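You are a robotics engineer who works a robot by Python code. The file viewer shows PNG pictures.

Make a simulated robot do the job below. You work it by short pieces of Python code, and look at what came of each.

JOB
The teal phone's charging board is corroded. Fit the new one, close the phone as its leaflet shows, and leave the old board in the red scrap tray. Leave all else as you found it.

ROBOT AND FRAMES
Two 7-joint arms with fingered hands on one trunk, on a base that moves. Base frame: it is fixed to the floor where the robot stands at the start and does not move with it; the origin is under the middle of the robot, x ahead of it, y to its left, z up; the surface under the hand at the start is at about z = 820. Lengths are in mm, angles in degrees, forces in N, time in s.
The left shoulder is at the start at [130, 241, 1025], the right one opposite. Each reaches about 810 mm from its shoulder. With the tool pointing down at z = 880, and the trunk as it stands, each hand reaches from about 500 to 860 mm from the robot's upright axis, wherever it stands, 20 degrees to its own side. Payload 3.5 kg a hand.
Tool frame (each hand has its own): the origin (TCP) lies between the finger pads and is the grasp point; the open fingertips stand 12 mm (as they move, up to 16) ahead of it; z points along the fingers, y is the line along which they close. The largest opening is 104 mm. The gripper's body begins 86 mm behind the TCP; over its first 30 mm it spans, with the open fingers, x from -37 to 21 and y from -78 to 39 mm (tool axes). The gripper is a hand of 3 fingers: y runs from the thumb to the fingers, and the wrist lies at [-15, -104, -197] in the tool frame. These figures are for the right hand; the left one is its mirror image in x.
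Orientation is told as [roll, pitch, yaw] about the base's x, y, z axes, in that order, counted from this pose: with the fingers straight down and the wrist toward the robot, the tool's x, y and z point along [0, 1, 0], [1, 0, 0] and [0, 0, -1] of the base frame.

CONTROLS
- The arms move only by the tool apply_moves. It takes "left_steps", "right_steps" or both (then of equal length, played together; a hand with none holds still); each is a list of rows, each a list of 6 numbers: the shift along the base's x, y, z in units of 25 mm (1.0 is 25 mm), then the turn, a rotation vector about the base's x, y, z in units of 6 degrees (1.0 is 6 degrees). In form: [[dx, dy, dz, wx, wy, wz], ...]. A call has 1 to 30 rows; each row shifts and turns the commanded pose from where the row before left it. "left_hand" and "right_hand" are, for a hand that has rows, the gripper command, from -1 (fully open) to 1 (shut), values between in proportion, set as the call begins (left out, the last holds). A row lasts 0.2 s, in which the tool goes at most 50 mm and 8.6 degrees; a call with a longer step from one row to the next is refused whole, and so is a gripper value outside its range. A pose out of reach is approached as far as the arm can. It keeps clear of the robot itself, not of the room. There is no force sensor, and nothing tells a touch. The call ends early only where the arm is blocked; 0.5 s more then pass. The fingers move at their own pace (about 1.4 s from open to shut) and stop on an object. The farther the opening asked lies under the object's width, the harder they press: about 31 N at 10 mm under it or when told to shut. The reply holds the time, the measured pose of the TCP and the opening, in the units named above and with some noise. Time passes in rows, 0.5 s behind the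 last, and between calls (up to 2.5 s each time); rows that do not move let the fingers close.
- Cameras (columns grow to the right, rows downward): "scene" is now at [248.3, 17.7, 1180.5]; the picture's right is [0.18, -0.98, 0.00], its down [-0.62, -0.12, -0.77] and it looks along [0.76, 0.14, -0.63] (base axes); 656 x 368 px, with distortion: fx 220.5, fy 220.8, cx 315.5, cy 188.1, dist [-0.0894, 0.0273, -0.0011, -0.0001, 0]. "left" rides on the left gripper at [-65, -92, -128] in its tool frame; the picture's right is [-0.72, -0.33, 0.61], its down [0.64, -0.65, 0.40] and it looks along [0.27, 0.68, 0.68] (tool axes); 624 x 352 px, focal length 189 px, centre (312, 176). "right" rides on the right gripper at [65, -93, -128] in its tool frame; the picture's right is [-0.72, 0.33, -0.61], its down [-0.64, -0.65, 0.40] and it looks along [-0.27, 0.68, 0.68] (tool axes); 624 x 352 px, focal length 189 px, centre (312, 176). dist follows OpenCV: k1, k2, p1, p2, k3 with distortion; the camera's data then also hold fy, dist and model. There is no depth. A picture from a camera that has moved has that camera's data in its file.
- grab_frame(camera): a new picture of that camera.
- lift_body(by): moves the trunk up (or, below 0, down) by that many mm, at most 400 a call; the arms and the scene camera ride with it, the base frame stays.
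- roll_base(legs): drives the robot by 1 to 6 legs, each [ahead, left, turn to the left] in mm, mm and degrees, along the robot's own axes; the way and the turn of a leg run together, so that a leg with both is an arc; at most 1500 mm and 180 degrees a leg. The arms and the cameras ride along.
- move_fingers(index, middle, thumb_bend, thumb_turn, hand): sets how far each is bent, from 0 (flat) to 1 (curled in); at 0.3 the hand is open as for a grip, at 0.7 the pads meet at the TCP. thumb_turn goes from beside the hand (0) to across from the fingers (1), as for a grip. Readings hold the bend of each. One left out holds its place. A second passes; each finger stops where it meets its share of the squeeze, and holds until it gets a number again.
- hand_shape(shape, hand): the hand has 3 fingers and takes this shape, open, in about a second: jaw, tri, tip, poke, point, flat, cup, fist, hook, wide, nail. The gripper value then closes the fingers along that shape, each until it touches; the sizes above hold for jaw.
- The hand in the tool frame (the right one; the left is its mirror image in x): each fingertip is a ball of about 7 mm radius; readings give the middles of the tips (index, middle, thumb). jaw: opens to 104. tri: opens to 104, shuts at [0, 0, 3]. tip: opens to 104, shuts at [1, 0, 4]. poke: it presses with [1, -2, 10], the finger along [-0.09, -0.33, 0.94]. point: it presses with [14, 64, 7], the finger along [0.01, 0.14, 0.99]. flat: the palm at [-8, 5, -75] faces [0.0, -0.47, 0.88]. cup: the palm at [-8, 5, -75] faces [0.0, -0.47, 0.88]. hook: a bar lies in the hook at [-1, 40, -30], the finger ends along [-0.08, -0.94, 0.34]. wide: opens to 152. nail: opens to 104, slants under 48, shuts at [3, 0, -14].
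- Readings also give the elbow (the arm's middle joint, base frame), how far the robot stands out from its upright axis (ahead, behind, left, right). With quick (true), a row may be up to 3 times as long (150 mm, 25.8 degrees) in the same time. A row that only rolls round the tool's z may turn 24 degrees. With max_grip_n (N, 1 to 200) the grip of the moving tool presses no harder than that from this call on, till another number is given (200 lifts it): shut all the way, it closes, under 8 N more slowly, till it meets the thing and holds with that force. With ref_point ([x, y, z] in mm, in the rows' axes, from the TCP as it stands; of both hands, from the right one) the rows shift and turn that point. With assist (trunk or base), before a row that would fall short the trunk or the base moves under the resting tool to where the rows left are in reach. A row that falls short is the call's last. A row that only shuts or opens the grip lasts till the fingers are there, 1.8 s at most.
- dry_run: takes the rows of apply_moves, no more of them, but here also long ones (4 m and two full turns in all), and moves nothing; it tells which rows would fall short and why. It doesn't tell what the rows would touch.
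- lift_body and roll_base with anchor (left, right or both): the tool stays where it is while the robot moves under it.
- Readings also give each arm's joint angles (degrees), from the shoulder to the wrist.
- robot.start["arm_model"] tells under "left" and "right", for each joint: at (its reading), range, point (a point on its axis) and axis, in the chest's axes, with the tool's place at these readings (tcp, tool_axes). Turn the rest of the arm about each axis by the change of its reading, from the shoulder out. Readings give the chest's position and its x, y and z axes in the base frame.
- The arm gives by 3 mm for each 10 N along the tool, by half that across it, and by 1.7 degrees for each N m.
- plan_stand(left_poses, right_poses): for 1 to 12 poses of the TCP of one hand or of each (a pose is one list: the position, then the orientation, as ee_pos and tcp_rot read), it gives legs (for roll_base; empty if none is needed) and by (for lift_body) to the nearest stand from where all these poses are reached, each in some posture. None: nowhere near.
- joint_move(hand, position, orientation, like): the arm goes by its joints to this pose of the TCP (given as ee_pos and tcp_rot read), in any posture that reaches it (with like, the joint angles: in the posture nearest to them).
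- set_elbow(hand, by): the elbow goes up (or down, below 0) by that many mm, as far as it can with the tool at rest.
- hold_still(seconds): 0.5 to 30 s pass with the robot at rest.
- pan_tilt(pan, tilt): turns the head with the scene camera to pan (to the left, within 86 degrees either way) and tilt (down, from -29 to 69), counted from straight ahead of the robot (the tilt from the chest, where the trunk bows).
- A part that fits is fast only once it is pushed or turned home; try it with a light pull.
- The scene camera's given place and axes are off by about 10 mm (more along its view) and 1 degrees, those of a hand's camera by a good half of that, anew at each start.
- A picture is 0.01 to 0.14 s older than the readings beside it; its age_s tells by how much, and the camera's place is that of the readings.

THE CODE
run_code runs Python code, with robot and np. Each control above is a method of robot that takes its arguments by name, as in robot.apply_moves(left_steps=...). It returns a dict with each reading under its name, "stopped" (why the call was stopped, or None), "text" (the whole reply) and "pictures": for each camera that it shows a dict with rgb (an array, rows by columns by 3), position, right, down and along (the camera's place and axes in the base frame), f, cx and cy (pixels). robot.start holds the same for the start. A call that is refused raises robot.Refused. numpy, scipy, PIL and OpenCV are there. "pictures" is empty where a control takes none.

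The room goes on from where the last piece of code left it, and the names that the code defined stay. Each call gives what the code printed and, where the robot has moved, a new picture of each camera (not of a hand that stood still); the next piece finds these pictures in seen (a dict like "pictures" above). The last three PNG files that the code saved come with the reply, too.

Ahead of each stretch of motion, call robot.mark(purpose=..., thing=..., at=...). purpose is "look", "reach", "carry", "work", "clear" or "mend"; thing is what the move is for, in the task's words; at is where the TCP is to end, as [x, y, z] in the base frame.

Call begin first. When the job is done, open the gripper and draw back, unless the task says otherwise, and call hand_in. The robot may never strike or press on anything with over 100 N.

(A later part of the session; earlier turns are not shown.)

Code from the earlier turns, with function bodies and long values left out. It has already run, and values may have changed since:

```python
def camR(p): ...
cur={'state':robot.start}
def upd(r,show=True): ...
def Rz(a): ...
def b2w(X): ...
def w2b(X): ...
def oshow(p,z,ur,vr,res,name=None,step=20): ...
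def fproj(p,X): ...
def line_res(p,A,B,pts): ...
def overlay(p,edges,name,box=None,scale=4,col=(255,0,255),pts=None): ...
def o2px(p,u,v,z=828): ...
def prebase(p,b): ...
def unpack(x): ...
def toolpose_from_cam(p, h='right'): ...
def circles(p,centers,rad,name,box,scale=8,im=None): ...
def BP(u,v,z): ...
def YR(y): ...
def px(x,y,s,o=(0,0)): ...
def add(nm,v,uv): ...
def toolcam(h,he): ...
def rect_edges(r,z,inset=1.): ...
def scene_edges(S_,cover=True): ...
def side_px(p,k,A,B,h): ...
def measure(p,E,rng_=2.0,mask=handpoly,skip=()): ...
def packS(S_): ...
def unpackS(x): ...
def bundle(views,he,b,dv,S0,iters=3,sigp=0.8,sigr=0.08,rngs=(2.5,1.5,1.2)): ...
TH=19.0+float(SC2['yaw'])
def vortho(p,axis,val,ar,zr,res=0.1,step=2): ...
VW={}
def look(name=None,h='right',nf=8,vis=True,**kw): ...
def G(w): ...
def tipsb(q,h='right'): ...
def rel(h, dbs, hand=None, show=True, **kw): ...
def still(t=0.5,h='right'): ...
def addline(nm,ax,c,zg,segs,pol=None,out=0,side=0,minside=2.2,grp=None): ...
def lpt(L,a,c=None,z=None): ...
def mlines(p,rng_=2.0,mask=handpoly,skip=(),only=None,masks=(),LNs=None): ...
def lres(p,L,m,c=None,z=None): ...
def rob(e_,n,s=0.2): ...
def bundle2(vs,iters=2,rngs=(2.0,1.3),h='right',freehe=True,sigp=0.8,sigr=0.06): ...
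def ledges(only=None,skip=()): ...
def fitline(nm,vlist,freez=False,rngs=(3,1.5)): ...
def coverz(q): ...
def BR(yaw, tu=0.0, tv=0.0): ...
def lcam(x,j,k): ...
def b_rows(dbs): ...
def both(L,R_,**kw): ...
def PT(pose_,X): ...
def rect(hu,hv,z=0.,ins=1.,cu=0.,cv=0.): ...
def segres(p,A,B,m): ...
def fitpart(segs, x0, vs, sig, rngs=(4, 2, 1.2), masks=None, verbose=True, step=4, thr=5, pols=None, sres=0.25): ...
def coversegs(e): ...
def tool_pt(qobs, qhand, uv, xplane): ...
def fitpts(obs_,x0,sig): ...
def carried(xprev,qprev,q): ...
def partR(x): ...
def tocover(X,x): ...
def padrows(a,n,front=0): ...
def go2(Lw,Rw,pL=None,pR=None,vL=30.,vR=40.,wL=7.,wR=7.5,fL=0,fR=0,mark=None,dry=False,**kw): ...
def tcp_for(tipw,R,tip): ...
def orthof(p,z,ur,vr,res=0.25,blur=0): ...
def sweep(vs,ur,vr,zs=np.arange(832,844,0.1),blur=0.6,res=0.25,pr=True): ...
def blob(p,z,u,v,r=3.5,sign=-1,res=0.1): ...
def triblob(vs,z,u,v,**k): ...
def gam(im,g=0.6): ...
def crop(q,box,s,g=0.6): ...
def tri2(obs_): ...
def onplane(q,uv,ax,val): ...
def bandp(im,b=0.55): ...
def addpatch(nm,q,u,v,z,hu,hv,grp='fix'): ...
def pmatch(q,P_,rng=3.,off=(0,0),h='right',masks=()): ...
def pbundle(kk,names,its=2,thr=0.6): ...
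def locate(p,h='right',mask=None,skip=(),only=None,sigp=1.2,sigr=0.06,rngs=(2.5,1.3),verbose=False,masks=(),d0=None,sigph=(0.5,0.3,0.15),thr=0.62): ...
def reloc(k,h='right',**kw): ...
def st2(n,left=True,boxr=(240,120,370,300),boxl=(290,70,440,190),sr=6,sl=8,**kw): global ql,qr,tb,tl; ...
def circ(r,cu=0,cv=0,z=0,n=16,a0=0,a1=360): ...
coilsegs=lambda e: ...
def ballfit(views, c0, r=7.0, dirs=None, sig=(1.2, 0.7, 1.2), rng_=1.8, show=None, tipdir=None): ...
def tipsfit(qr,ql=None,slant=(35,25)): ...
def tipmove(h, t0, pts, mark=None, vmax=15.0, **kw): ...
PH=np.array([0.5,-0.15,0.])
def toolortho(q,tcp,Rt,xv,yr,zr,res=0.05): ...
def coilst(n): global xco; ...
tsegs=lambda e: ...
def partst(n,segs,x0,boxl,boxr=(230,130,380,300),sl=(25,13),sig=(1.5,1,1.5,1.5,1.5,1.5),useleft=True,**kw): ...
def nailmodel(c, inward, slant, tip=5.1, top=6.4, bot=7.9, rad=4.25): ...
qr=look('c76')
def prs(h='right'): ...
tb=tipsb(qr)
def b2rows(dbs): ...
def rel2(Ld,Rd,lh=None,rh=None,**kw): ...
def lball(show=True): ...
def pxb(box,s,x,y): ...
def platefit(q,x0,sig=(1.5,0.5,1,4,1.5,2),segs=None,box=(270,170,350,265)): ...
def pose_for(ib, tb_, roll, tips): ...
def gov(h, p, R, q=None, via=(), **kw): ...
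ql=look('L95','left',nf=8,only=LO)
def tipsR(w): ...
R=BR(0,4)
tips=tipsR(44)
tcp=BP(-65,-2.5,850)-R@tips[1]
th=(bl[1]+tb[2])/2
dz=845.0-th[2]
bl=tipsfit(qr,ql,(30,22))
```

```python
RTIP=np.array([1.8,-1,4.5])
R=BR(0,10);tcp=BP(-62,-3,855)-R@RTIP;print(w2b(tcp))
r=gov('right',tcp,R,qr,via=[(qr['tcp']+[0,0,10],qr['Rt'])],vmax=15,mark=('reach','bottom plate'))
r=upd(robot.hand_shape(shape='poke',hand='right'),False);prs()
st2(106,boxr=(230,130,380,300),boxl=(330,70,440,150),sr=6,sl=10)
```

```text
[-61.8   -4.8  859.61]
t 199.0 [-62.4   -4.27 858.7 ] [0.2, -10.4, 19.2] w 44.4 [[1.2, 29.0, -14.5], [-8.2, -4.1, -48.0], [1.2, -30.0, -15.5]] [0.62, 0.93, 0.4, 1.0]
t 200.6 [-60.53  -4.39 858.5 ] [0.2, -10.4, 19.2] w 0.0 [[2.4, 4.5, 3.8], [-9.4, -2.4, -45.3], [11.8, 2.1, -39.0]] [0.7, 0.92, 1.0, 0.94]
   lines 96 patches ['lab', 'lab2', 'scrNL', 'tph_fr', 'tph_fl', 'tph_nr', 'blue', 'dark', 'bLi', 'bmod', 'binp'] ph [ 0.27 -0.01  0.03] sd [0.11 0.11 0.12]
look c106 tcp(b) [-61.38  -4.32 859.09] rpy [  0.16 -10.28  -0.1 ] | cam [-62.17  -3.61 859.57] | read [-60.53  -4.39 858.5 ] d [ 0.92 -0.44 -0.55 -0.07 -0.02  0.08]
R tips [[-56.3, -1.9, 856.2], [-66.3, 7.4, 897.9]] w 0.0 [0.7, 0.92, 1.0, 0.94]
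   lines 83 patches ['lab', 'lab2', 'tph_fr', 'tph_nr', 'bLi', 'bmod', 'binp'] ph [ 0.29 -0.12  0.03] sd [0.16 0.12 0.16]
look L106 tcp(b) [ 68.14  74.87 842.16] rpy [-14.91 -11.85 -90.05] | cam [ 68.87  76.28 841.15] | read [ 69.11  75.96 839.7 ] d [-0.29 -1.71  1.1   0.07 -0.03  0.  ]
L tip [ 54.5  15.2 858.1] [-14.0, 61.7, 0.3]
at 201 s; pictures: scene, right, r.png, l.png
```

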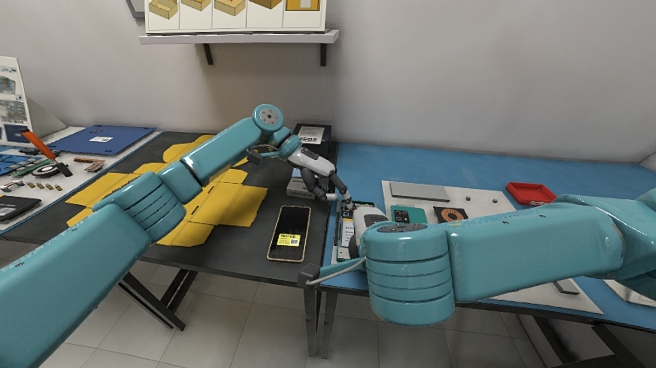

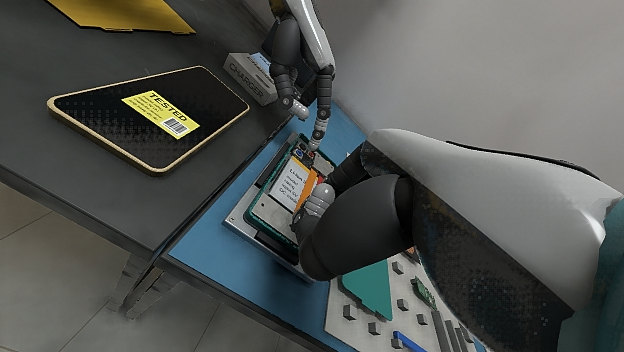

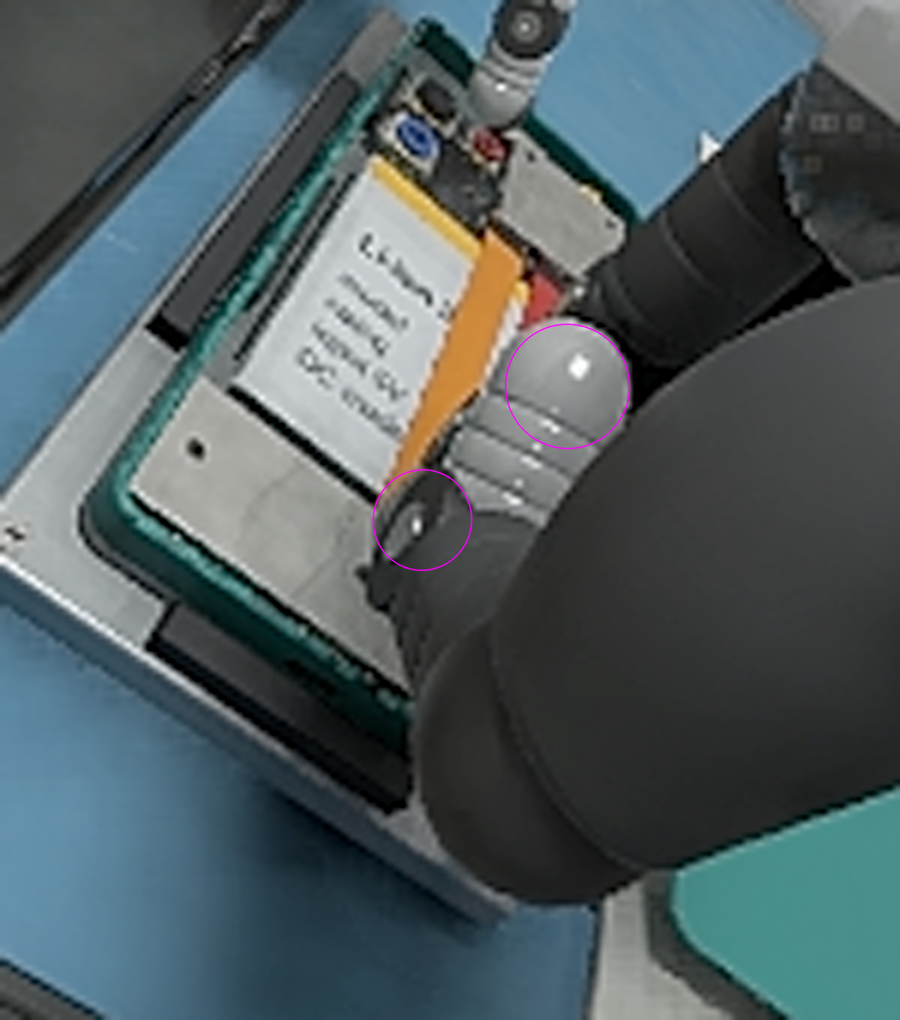

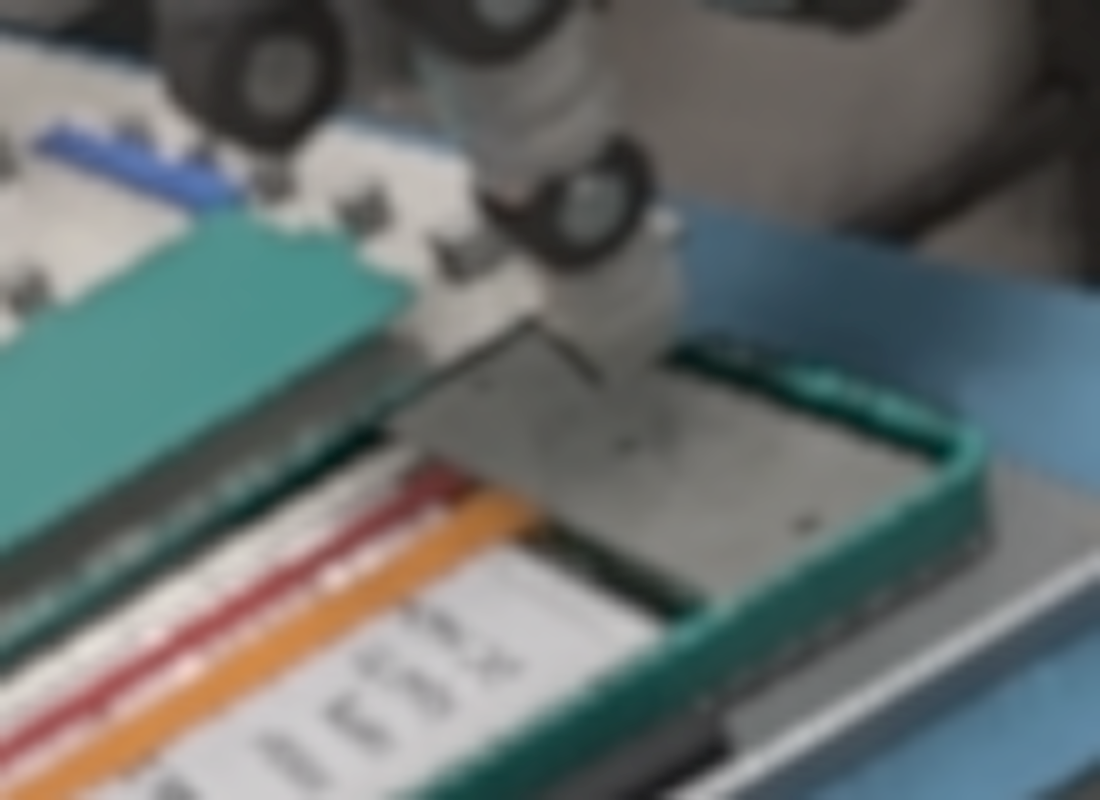

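```python
for k in ['c96','c97','c99','c101','c102','c103','c104','c105','c106']:
    q=VW[k];u0={'c102':-59.5,'c103':-59.5,'c104':-59.5,'c105':-58}.get(k,-56.5)
    b=blob(q,838.9,u0,27.8);print(k,(b-q['ph']*[1,1,0]).round(2),q['ph'].round(2),w2b(q['position']).round(0))
for k in ['L96','L97','L99','L101','L102','L103','L105','L106']:
    q=VW[k];u0={'L102':-59.5,'L103':-59.5,'L105':-58}.get(k,-56.5)
    b=blob(q,838.9,u0,27.8,r=4.5);print(k,(b-q['ph']*[1,1,0]).round(2))
```

```text
c96 [-56.53  27.65 838.9 ] [-0.06  0.   -0.01] [-123.   56.  964.]
c97 [-56.58  27.7  838.9 ] [0.57 0.13 0.02] [-110.   58.  954.]
c99 [-56.56  27.59 838.9 ] [ 0.62  0.1  -0.  ] [-120.   61.  967.]
c101 [-56.74  27.64 838.9 ] [-0.01  0.04 -0.08] [-126.   62.  969.]
c102 [-59.74  27.46 838.9 ] [ 0.08 -0.03 -0.06] [-130.   63.  970.]
c103 [-59.59  27.34 838.9 ] [-0.09  0.06 -0.06] [-106.   54.  970.]
c104 [-59.6   27.39 838.9 ] [0.   0.14 0.01] [-123.   56.  956.]
c105 [-57.95  27.48 838.9 ] [ 0.11  0.17 -0.01] [-112.   57.  953.]
c106 [-56.46  27.54 838.9 ] [ 0.27 -0.01  0.03] [-163.   55.  968.]
L96 [-56.36  28.02 838.9 ]
L97 [-56.4   27.85 838.9 ]
L99 [-56.41  27.65 838.9 ]
L101 [-56.5   27.63 838.9 ]
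L102 [-59.34  27.69 838.9 ]
L103 [-59.03  27.48 838.9 ]
L105 [-57.9  27.6 838.9]
L106 [-56.24  27.6  838.9 ]
at 201 s; pictures: none, as the robot has not moved
```

```python
PH[:]=[0.25,0.05,0]
robot.mark(purpose='work',thing='bottom plate (slide it onto the battery)',at=[float(a) for a in BP(-58,-6,847)])
t0=tb[0].copy();print(t0)
r=rel('right',[(-3,-1.2,-4.5),(-2.5,-0.7,-4.5),(0,0,-2.5),(0,0,-1.4),(2,0,0),(4,0,0),(3,0,0)])
def bplate(u0=-56.5):
    b=blob(qr,838.9,u0,27.8);b2=blob(ql,838.9,u0,27.8,r=4.5);print('hole',(b-qr['ph']*[1,1,0]).round(2),(b2-ql['ph']*[1,1,0]).round(2))
st2(107,boxr=(230,130,380,300),boxl=(330,70,440,150),sr=6,sl=10);bplate()
```

```text
[-56.27  -1.92 856.16]
t 202.5 stop None [-58.16  -6.38 847.  ] [0.3, -10.3, 19.3] w 0.0 [[2.4, -3.0, 2.2], [-9.1, -2.7, -47.3], [6.2, -3.2, -41.0]]
   lines 94 patches ['lab', 'lab2', 'scrNL', 'tph_fr', 'tph_fl', 'tph_nr', 'blue', 'dark', 'bLi', 'bmod', 'binp'] ph [0.73 0.5  0.02] sd [0.1  0.11 0.11]
look c107 tcp(b) [-58.34  -6.75 848.02] rpy [  0.22 -10.33  -0.04] | cam [-59.07  -6.32 847.82] | read [-58.16  -6.38 847.  ] d [ 0.8  -0.06  0.15 -0.04 -0.02 -0.01]
R tips [[-60.9, -4.3, 845.3], [-68.8, -0.7, 887.8]] w 0.0 [0.72, 0.93, 1.0, 1.0]
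   lines 79 patches ['lab', 'lab2', 'tph_fr', 'tph_nr', 'bLi', 'bmod', 'binp', 'byel'] ph [ 0.59  0.18 -0.07] sd [0.16 0.12 0.15]
look L107 tcp(b) [ 67.72  74.94 842.34] rpy [-14.87 -11.88 -90.02] | cam [ 68.41  76.35 841.26] | read [ 68.64  76.13 839.9 ] d [-0.34 -1.7   1.11  0.05 -0.05  0.03]
L tip [ 54.1  15.2 858.3] [-14.0, 61.7, 0.3]
hole [-56.55  27.92 838.9 ] [-56.2   28.11 838.9 ]
at 202 s; pictures: scene, right, r.png, l.png
```

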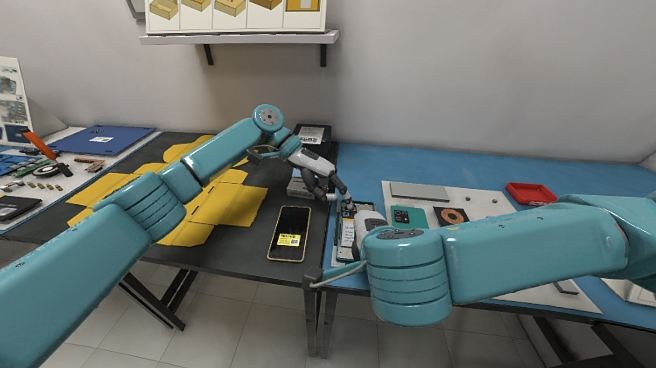

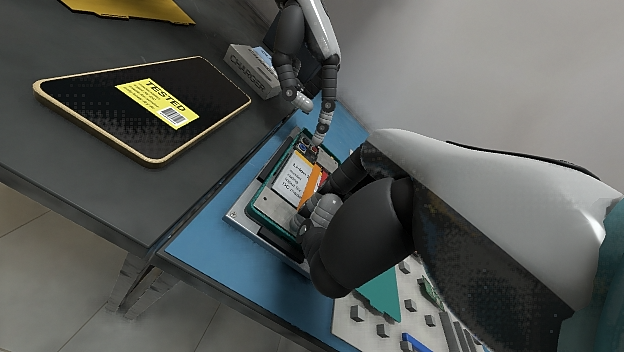

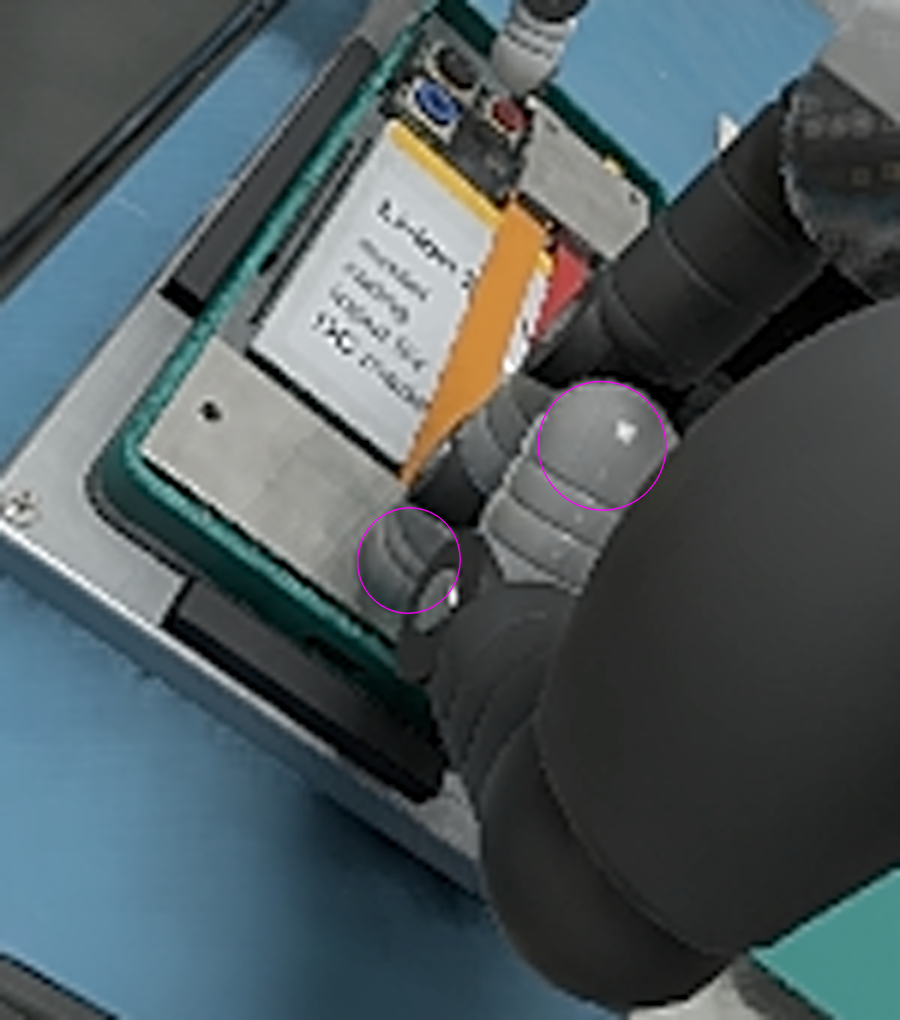

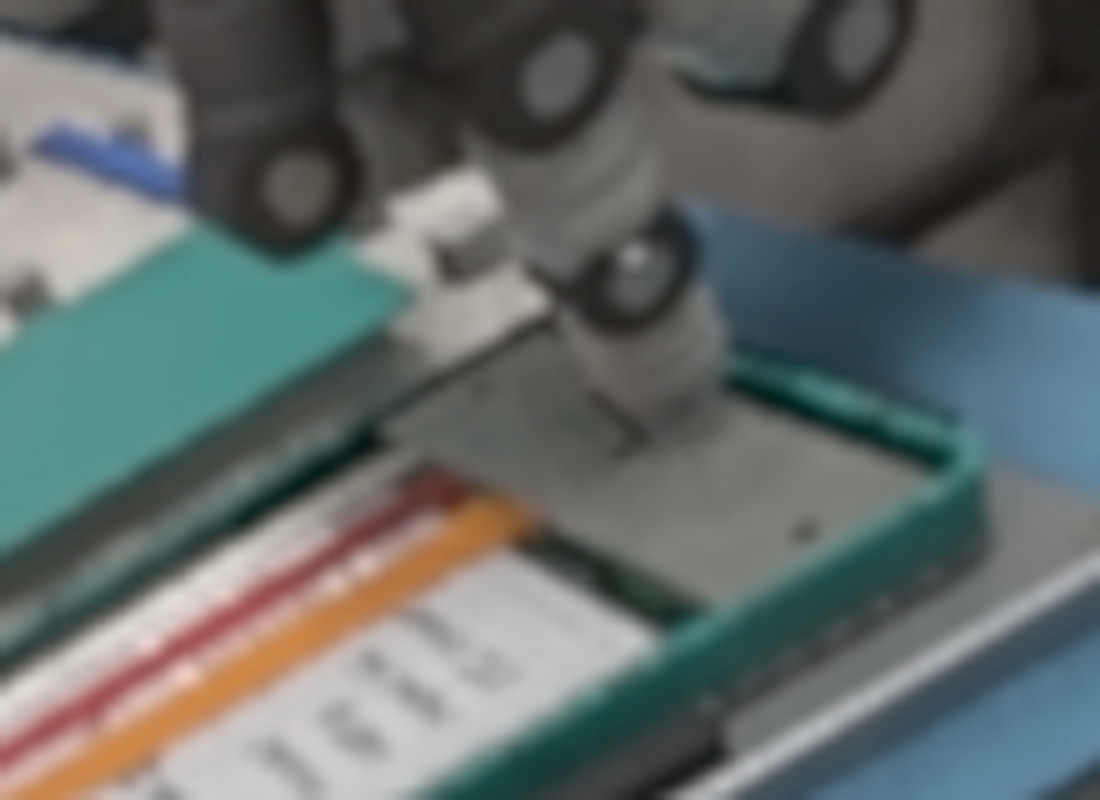

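```python
PH[:]=[0.65,0.3,0]
rel('right',[(-2,0,3),(0,2,6)],show=False)
q=dict(qr);q['tcp']=qr['tcp']+Rz(TH)@np.array([-2,2,8.])
R=BR(0,-10);tcp=BP(-33,3,852)-R@np.array([2,25,3.5]);print(w2b(tcp))
r=gov('right',tcp+[0,0,6],R,q,vmax=12,mark=('reach','bottom plate'))
r=upd(robot.hand_shape(shape='tip',hand='right'),False);prs()
r=rel('right',[(0,0,-1),(0,0,-2),(0,0,-2),(0,0,-1)],hand=G(35),max_grip_n=20)
st2(108,boxr=(220,130,380,300),boxl=(330,50,450,150),sr=6,sl=9);print(cur['state']['right_fingertips'])
```

```text
[-57.01   1.   859.79]
t 204.7 [-57.18   2.17 865.5 ] [-0.2, 10.1, 19.2] w 0.0 [[2.6, -0.1, 3.0], [-9.1, -2.7, -47.3], [6.2, -3.2, -41.0]] [0.71, 0.93, 1.0, 1.0]
t 205.6 [-57.18   2.17 865.4 ] [-0.2, 10.0, 19.2] w 92.8 [[0.4, 57.7, 3.0], [-9.1, -2.7, -47.3], [1.1, -56.4, 1.7]] [0.32, 0.93, 0.35, 0.98]
t 207.1 stop None [-57.21   0.28 859.9 ] [-0.2, 10.0, 19.1] w 36.8 [[1.2, 20.8, 2.6], [-8.8, -4.2, -47.9], [0.4, -25.9, 3.5]]
   lines 95 patches ['lab', 'lab2', 'scrNL', 'tph_fr', 'tph_fl', 'tph_nr', 'blue', 'dark', 'binp', 'byel'] ph [ 0.6   0.42 -0.03] sd [0.13 0.11 0.1 ]
look c108 tcp(b) [-56.31   0.37 859.93] rpy [-0.16 10.02 -0.1 ] | cam [-56.02   1.59 861.8 ] | read [-57.21   0.28 859.9 ] d [ 0.07 -1.38 -1.88  0.02 -0.01  0.07]
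R tips [[-36.3, 1.5, 853.7], [-82.4, 0.8, 861.0]] w 36.8 [0.6, 0.94, 0.55, 1.0]
   lines 81 patches ['lab', 'lab2', 'scrNL', 'tph_fr', 'tph_nr', 'bLi', 'bmod', 'binp', 'byel'] ph [0.7  0.27 0.01] sd [0.16 0.12 0.15]
look L108 tcp(b) [ 68.18  74.91 842.22] rpy [-14.9  -11.88 -90.02] | cam [ 68.88  76.29 841.14] | read [ 69.11  75.96 839.7 ] d [-0.33 -1.64  1.1   0.04 -0.04  0.03]
L tip [ 54.5  15.2 858.2] [-14.0, 61.7, 0.3]
[[1.2, 20.8, 2.6], [-8.8, -4.2, -47.9], [0.4, -25.9, 3.5]]
at 207 s; pictures: scene, right, r.png, l.png
```

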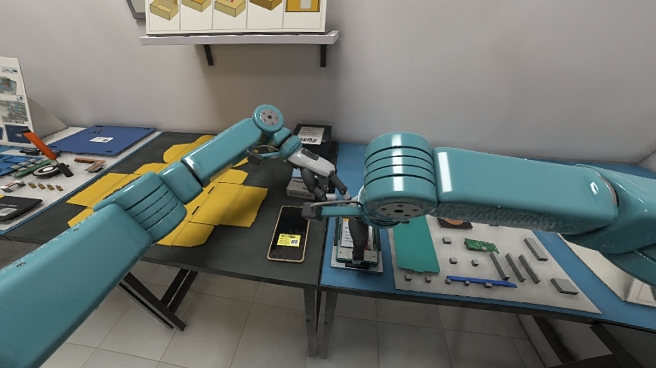

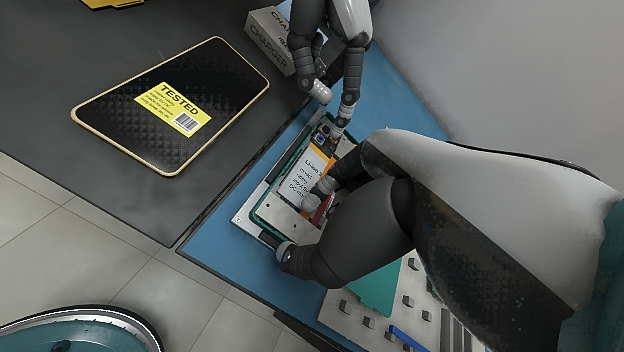

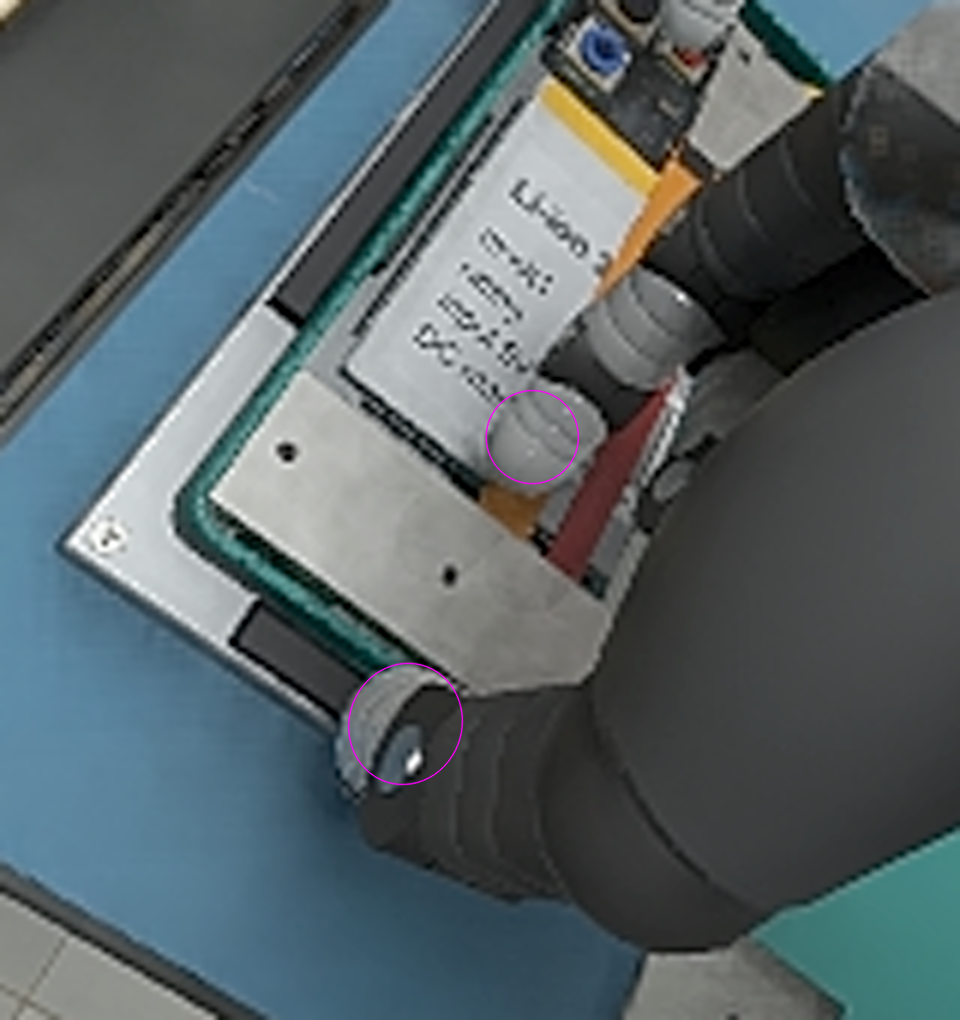

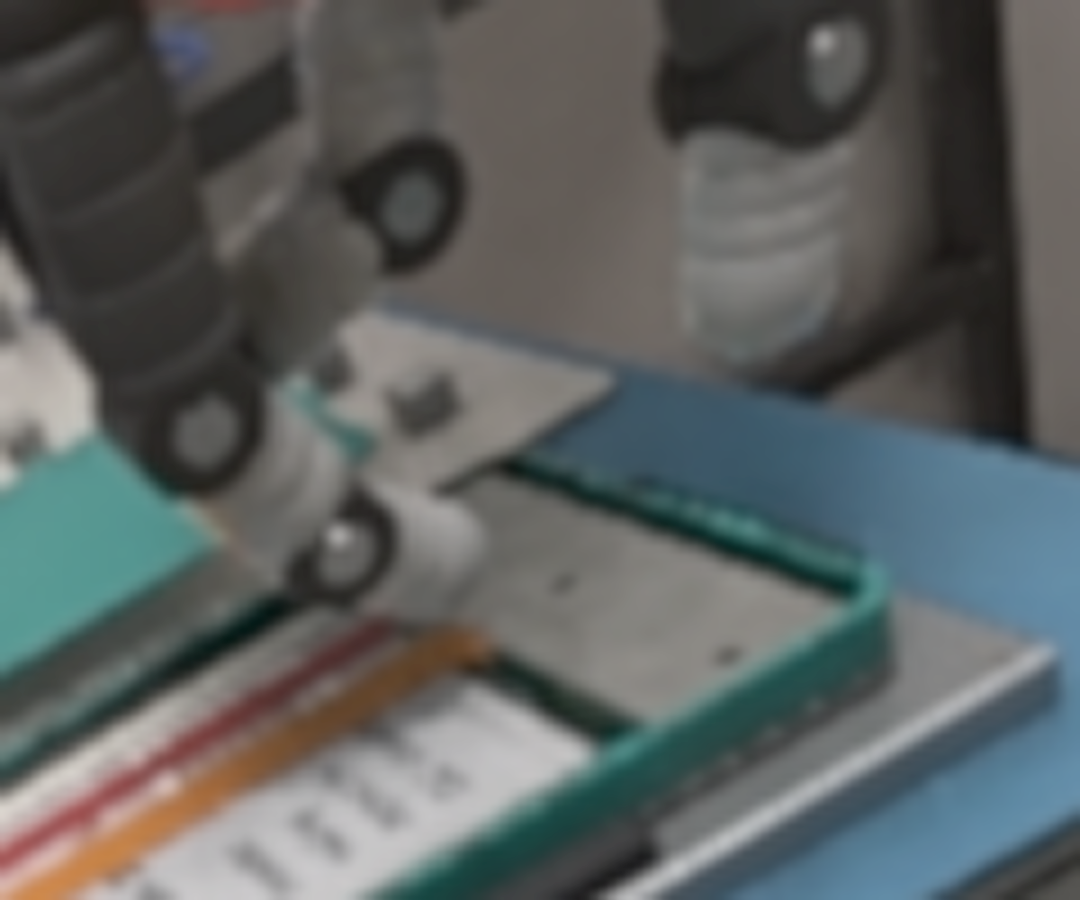

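```python
def onv(q,uv,v):
    d=camR(q)@np.array([(uv[0]-q['cx'])/q['f'],(uv[1]-q['cy'])/q['f'],1]);d=Rz(-TH)@d;p=w2b(q['position']);return p+d*(v-p[1])/d[1]
dip=onv(ql,pxb((330,50),9,343,547),9.5);tip_=onv(ql,pxb((330,50),9,830,55),10);print(dip,tip_,np.degrees(np.arctan2(dip[2]-tb[0][2],dip[0]-tb[0][0])),np.degrees(np.arctan2(tip_[2]-tb[2][2],tb[2][0]-tip_[0])))
R=BR(0,0);tcp=BP(-35.5,3,846.5)-R@np.array([0.8,44,4.5]);print(w2b(tcp))
r=gov('right',tcp,R,qr,vmax=9,wmax=4,hand=G(76),via=[(tcp+Rz(TH)@np.array([3,0,4.]),BR(0,-1))])
st2(109,boxr=(220,130,380,300),boxl=(330,50,450,150),sr=6,sl=9)
dip=None
```

```text
[-25.7    9.5  866.42] [-89.8   10.   885.34] 50.14274602136729 73.14047204027527
[-79.5   2.2 851. ]
t 208.3 [-79.65   3.35 851.6 ] [0.1, -0.1, 19.3] w 74.4 [[0.0, 45.6, 4.4], [-9.0, -3.9, -46.6], [0.6, -46.1, 3.0]] [0.41, 0.93, 0.41, 1.0]
   lines 86 patches ['lab', 'lab2', 'scrNL', 'tph_fr', 'tph_fl', 'tph_nr', 'blue', 'red', 'dark'] ph [0.84 0.26 0.03] sd [0.11 0.12 0.14]
look c109 tcp(b) [-79.26   2.74 851.61] rpy [ 0.05 -0.11 -0.04] | cam [-78.88   3.39 851.98] | read [-79.65   3.35 851.6 ] d [-0.18 -0.72 -0.4  -0.03 -0.01  0.03]
R tips [[-33.6, 2.7, 847.3], [-125.4, 3.4, 848.5]] w 74.4 [0.41, 0.93, 0.41, 1.0]
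   lines 86 patches ['lab', 'lab2', 'scrNL', 'tph_fr', 'tph_nr', 'bLi', 'bmod', 'binp', 'byel'] ph [0.77 0.25 0.01] sd [0.16 0.12 0.15]
look L109 tcp(b) [ 68.23  74.9  842.18] rpy [-14.91 -11.86 -89.98] | cam [ 68.95  76.25 841.05] | read [ 69.11  75.96 839.6 ] d [-0.41 -1.7   1.2   0.06 -0.03  0.07]
L tip [ 54.6  15.2 858.1] [-14.0, 61.7, 0.3]
at 208 s; pictures: scene, right, r.png, l.png
```

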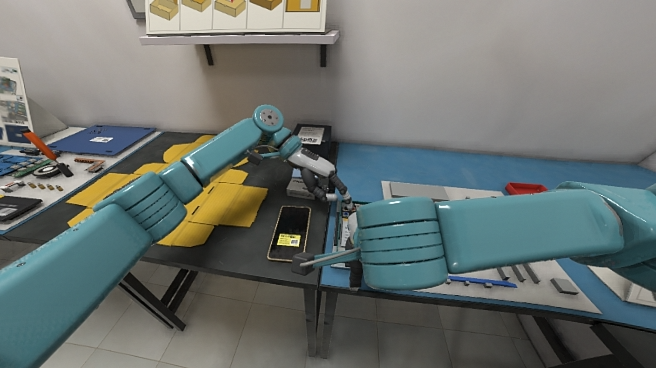

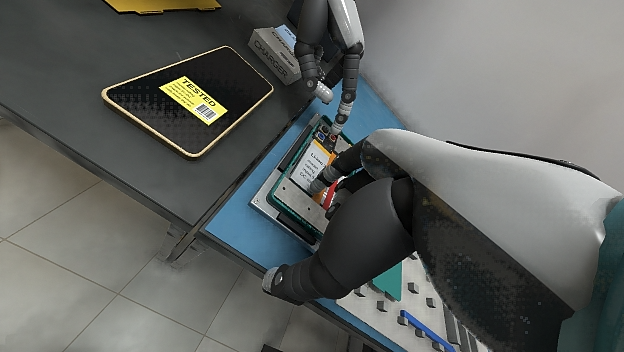

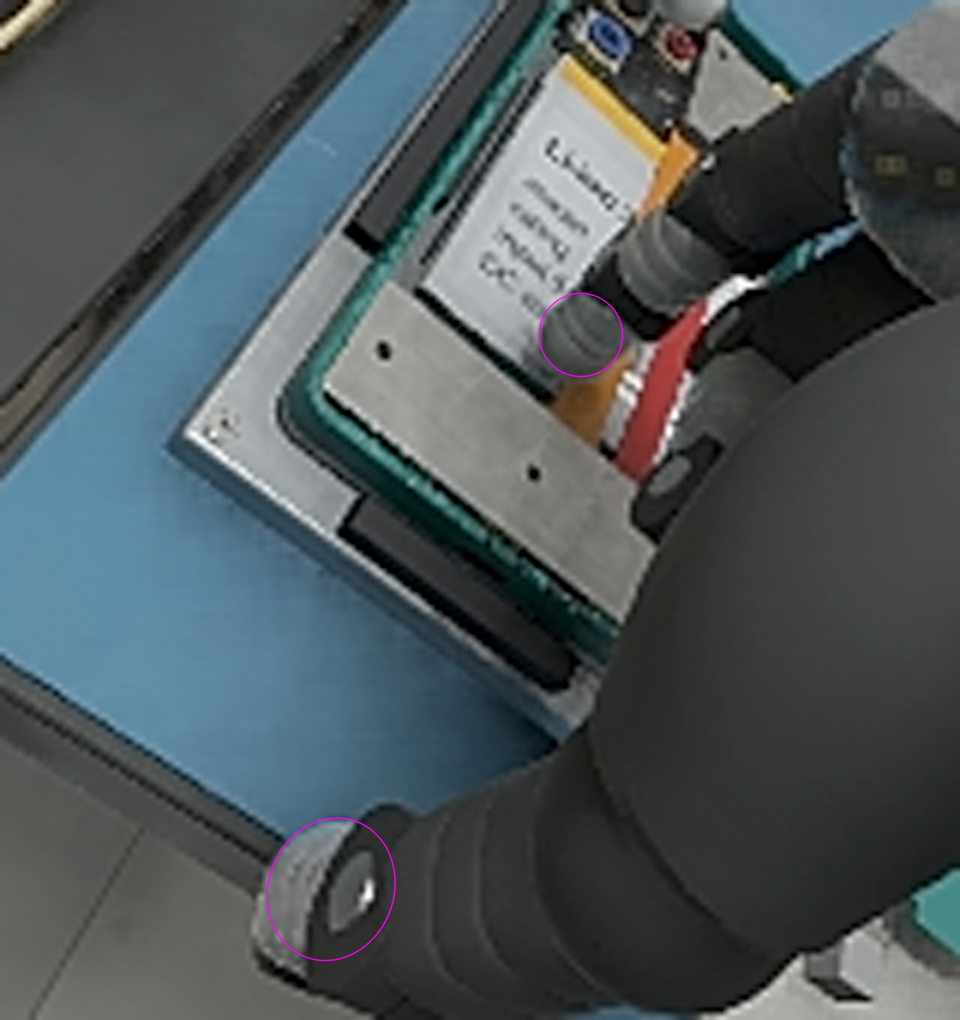

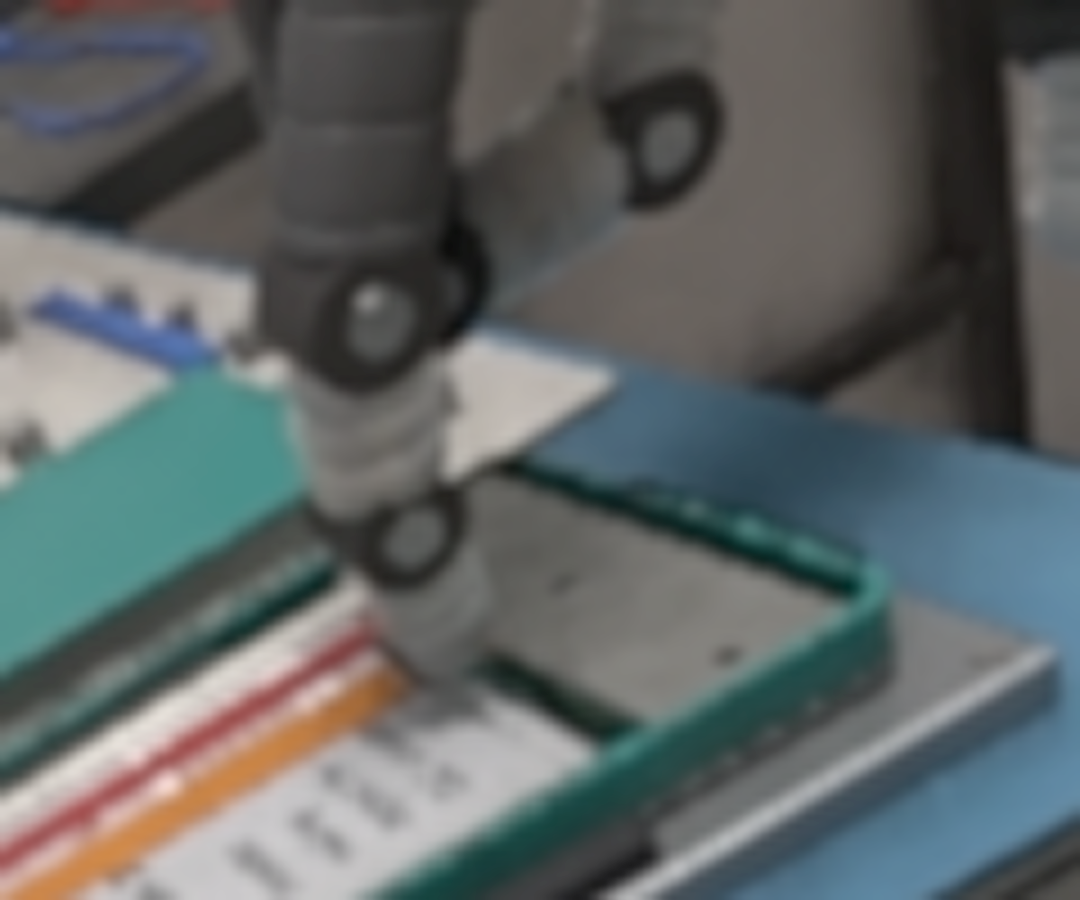

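```python
robot.mark(purpose='work',thing='bottom plate (lever its far edge)',at=[float(a) for a in BP(-90,3,848)])
r=rel('right',[(-2,0,-2),(-1.5,0,-2.0),(-2.5,0,0),(-3,0,0),(-2.5,0,0)])
st2(110,boxr=(260,140,350,250),boxl=(350,80,430,150),sr=9,sl=13);bplate()
```

```text
t 209.8 stop None [-91.6    1.59 847.8 ] [0.1, -0.3, 19.2] w 75.0 [[-0.3, 46.1, 3.8], [-9.0, -3.9, -46.6], [0.6, -46.1, 3.0]]
   lines 85 patches ['lab', 'lab2', 'scrNL', 'tph_fr', 'tph_fl', 'tph_nr', 'blue', 'red', 'dark'] ph [0.77 0.27 0.02] sd [0.13 0.16 0.17]
look c110 tcp(b) [-91.43   1.67 848.08] rpy [ 0.08 -0.15 -0.07] | cam [-92.56   1.35 847.67] | read [-91.6    1.59 847.8 ] d [ 0.93  0.52  0.43  0.07 -0.01 -0.  ]
R tips [[-45.3, 1.3, 844.4], [-137.5, 2.3, 845.0]] w 75.0 [0.4, 0.93, 0.41, 1.0]
   lines 87 patches ['lab', 'lab2', 'tph_fr', 'tph_nr', 'bLi', 'bmod', 'binp', 'byel'] ph [ 0.71  0.31 -0.  ] sd [0.16 0.12 0.15]
look L110 tcp(b) [ 68.13  74.96 842.55] rpy [-14.87 -11.84 -89.98] | cam [ 68.84  76.32 841.46] | read [ 69.02  75.99 840.  ] d [-0.41 -1.75  1.18  0.08 -0.04  0.06]
L tip [ 54.5  15.2 858.4] [-14.0, 61.7, 0.3]
hole [-56.69  28.   838.9 ] [-56.42  27.79 838.9 ]
at 210 s; pictures: scene, right, r.png, l.png
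```

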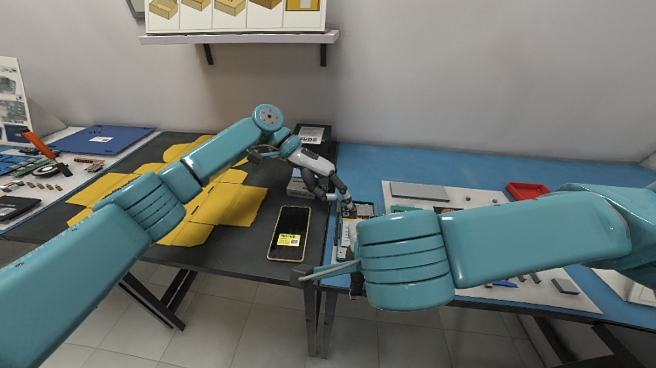

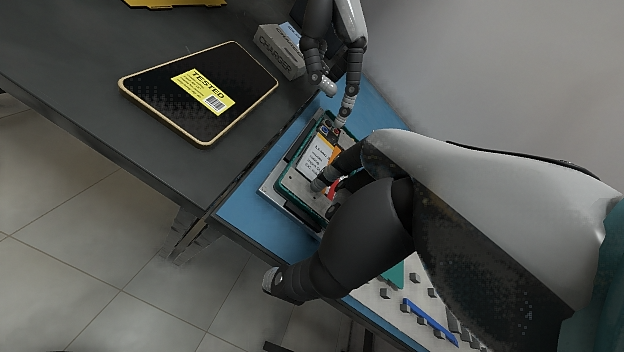

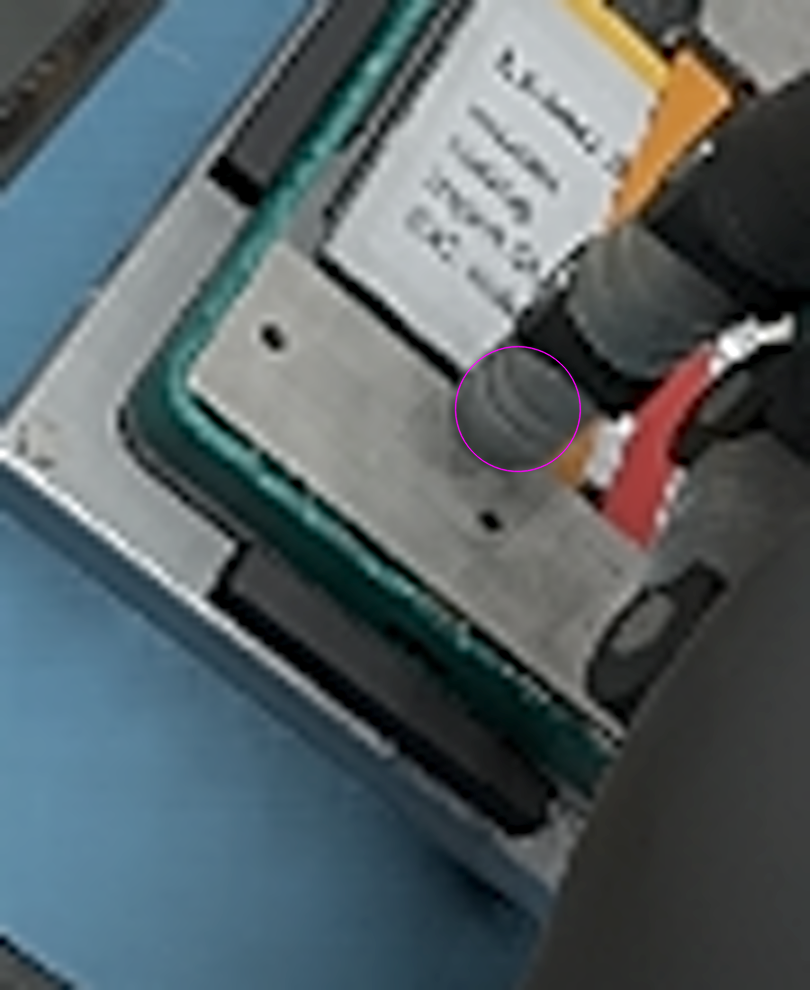

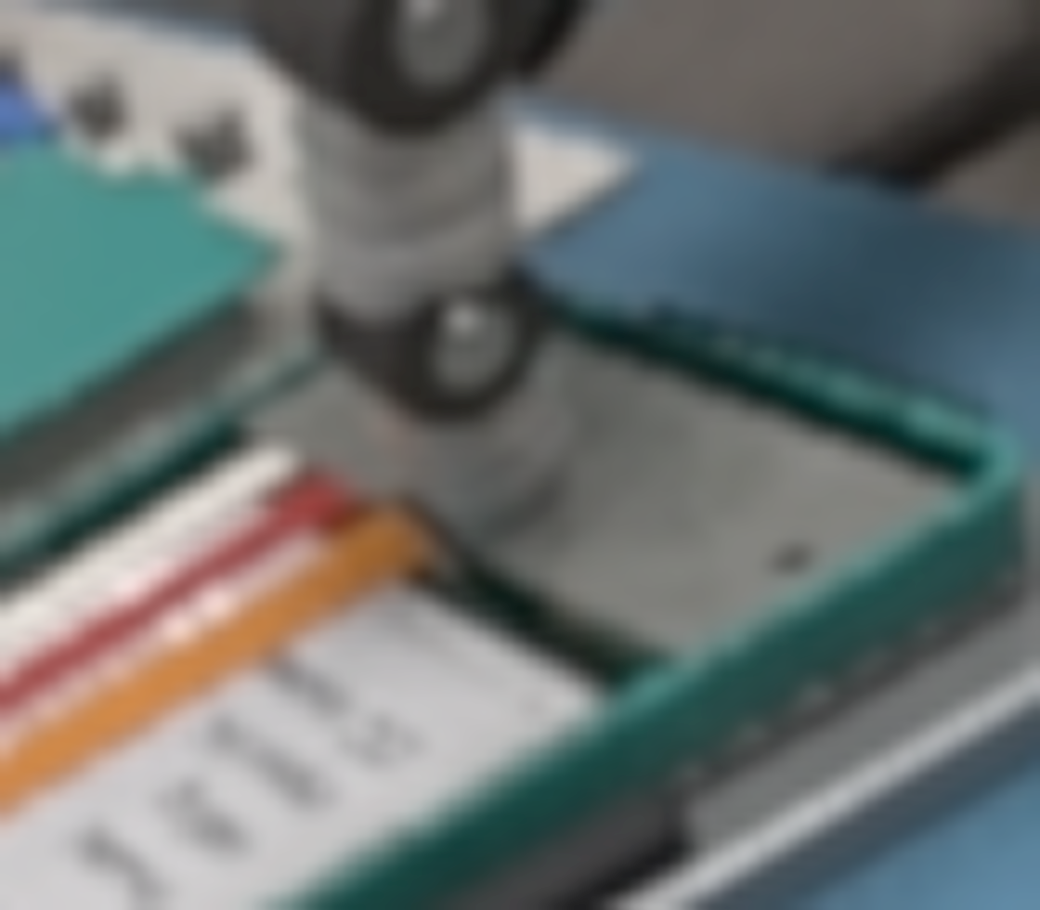

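```python
r=rel('right',[(3,0.7,0.7),(6,1.3,0),(0.5,0,-2.9)])
st2(111,boxr=(260,140,350,250),boxl=(350,80,430,150),sr=9,sl=13)
```

```text
t 210.9 stop None [-82.55   3.83 845.9 ] [0.1, -0.5, 19.2] w 76.1 [[-0.6, 41.1, 5.1], [-9.0, -3.9, -46.6], [0.6, -46.1, 3.0]]
   lines 86 patches ['lab', 'lab2', 'scrNL', 'tph_fr', 'tph_fl', 'tph_nr', 'blue', 'red', 'dark'] ph [0.74 0.32 0.01] sd [0.11 0.13 0.15]
look c111 tcp(b) [-82.58   3.76 847.49] rpy [ 0.1 -0.4 -0.1] | cam [-83.5    4.6  848.37] | read [-82.55   3.83 845.9 ] d [ 1.1  -0.35 -0.95 -0.09 -0.01  0.02]
R tips [[-41.5, 3.1, 842.7], [-128.7, 4.5, 844.2]] w 76.1 [0.43, 0.93, 0.42, 0.99]
   lines 84 patches ['lab', 'lab2', 'tph_fr', 'tph_nr', 'bLi', 'bmod', 'binp', 'byel'] ph [ 0.73  0.33 -0.02] sd [0.16 0.12 0.15]
look L111 tcp(b) [ 67.53  74.81 842.49] rpy [-14.85 -11.86 -90.01] | cam [ 68.28  76.22 841.45] | read [ 68.44  75.88 840.  ] d [-0.43 -1.75  1.09  0.05 -0.04  0.06]
L tip [ 53.9  15.1 858.4] [-14.0, 61.7, 0.3]
at 211 s; pictures: scene, right, r.png, l.png
```

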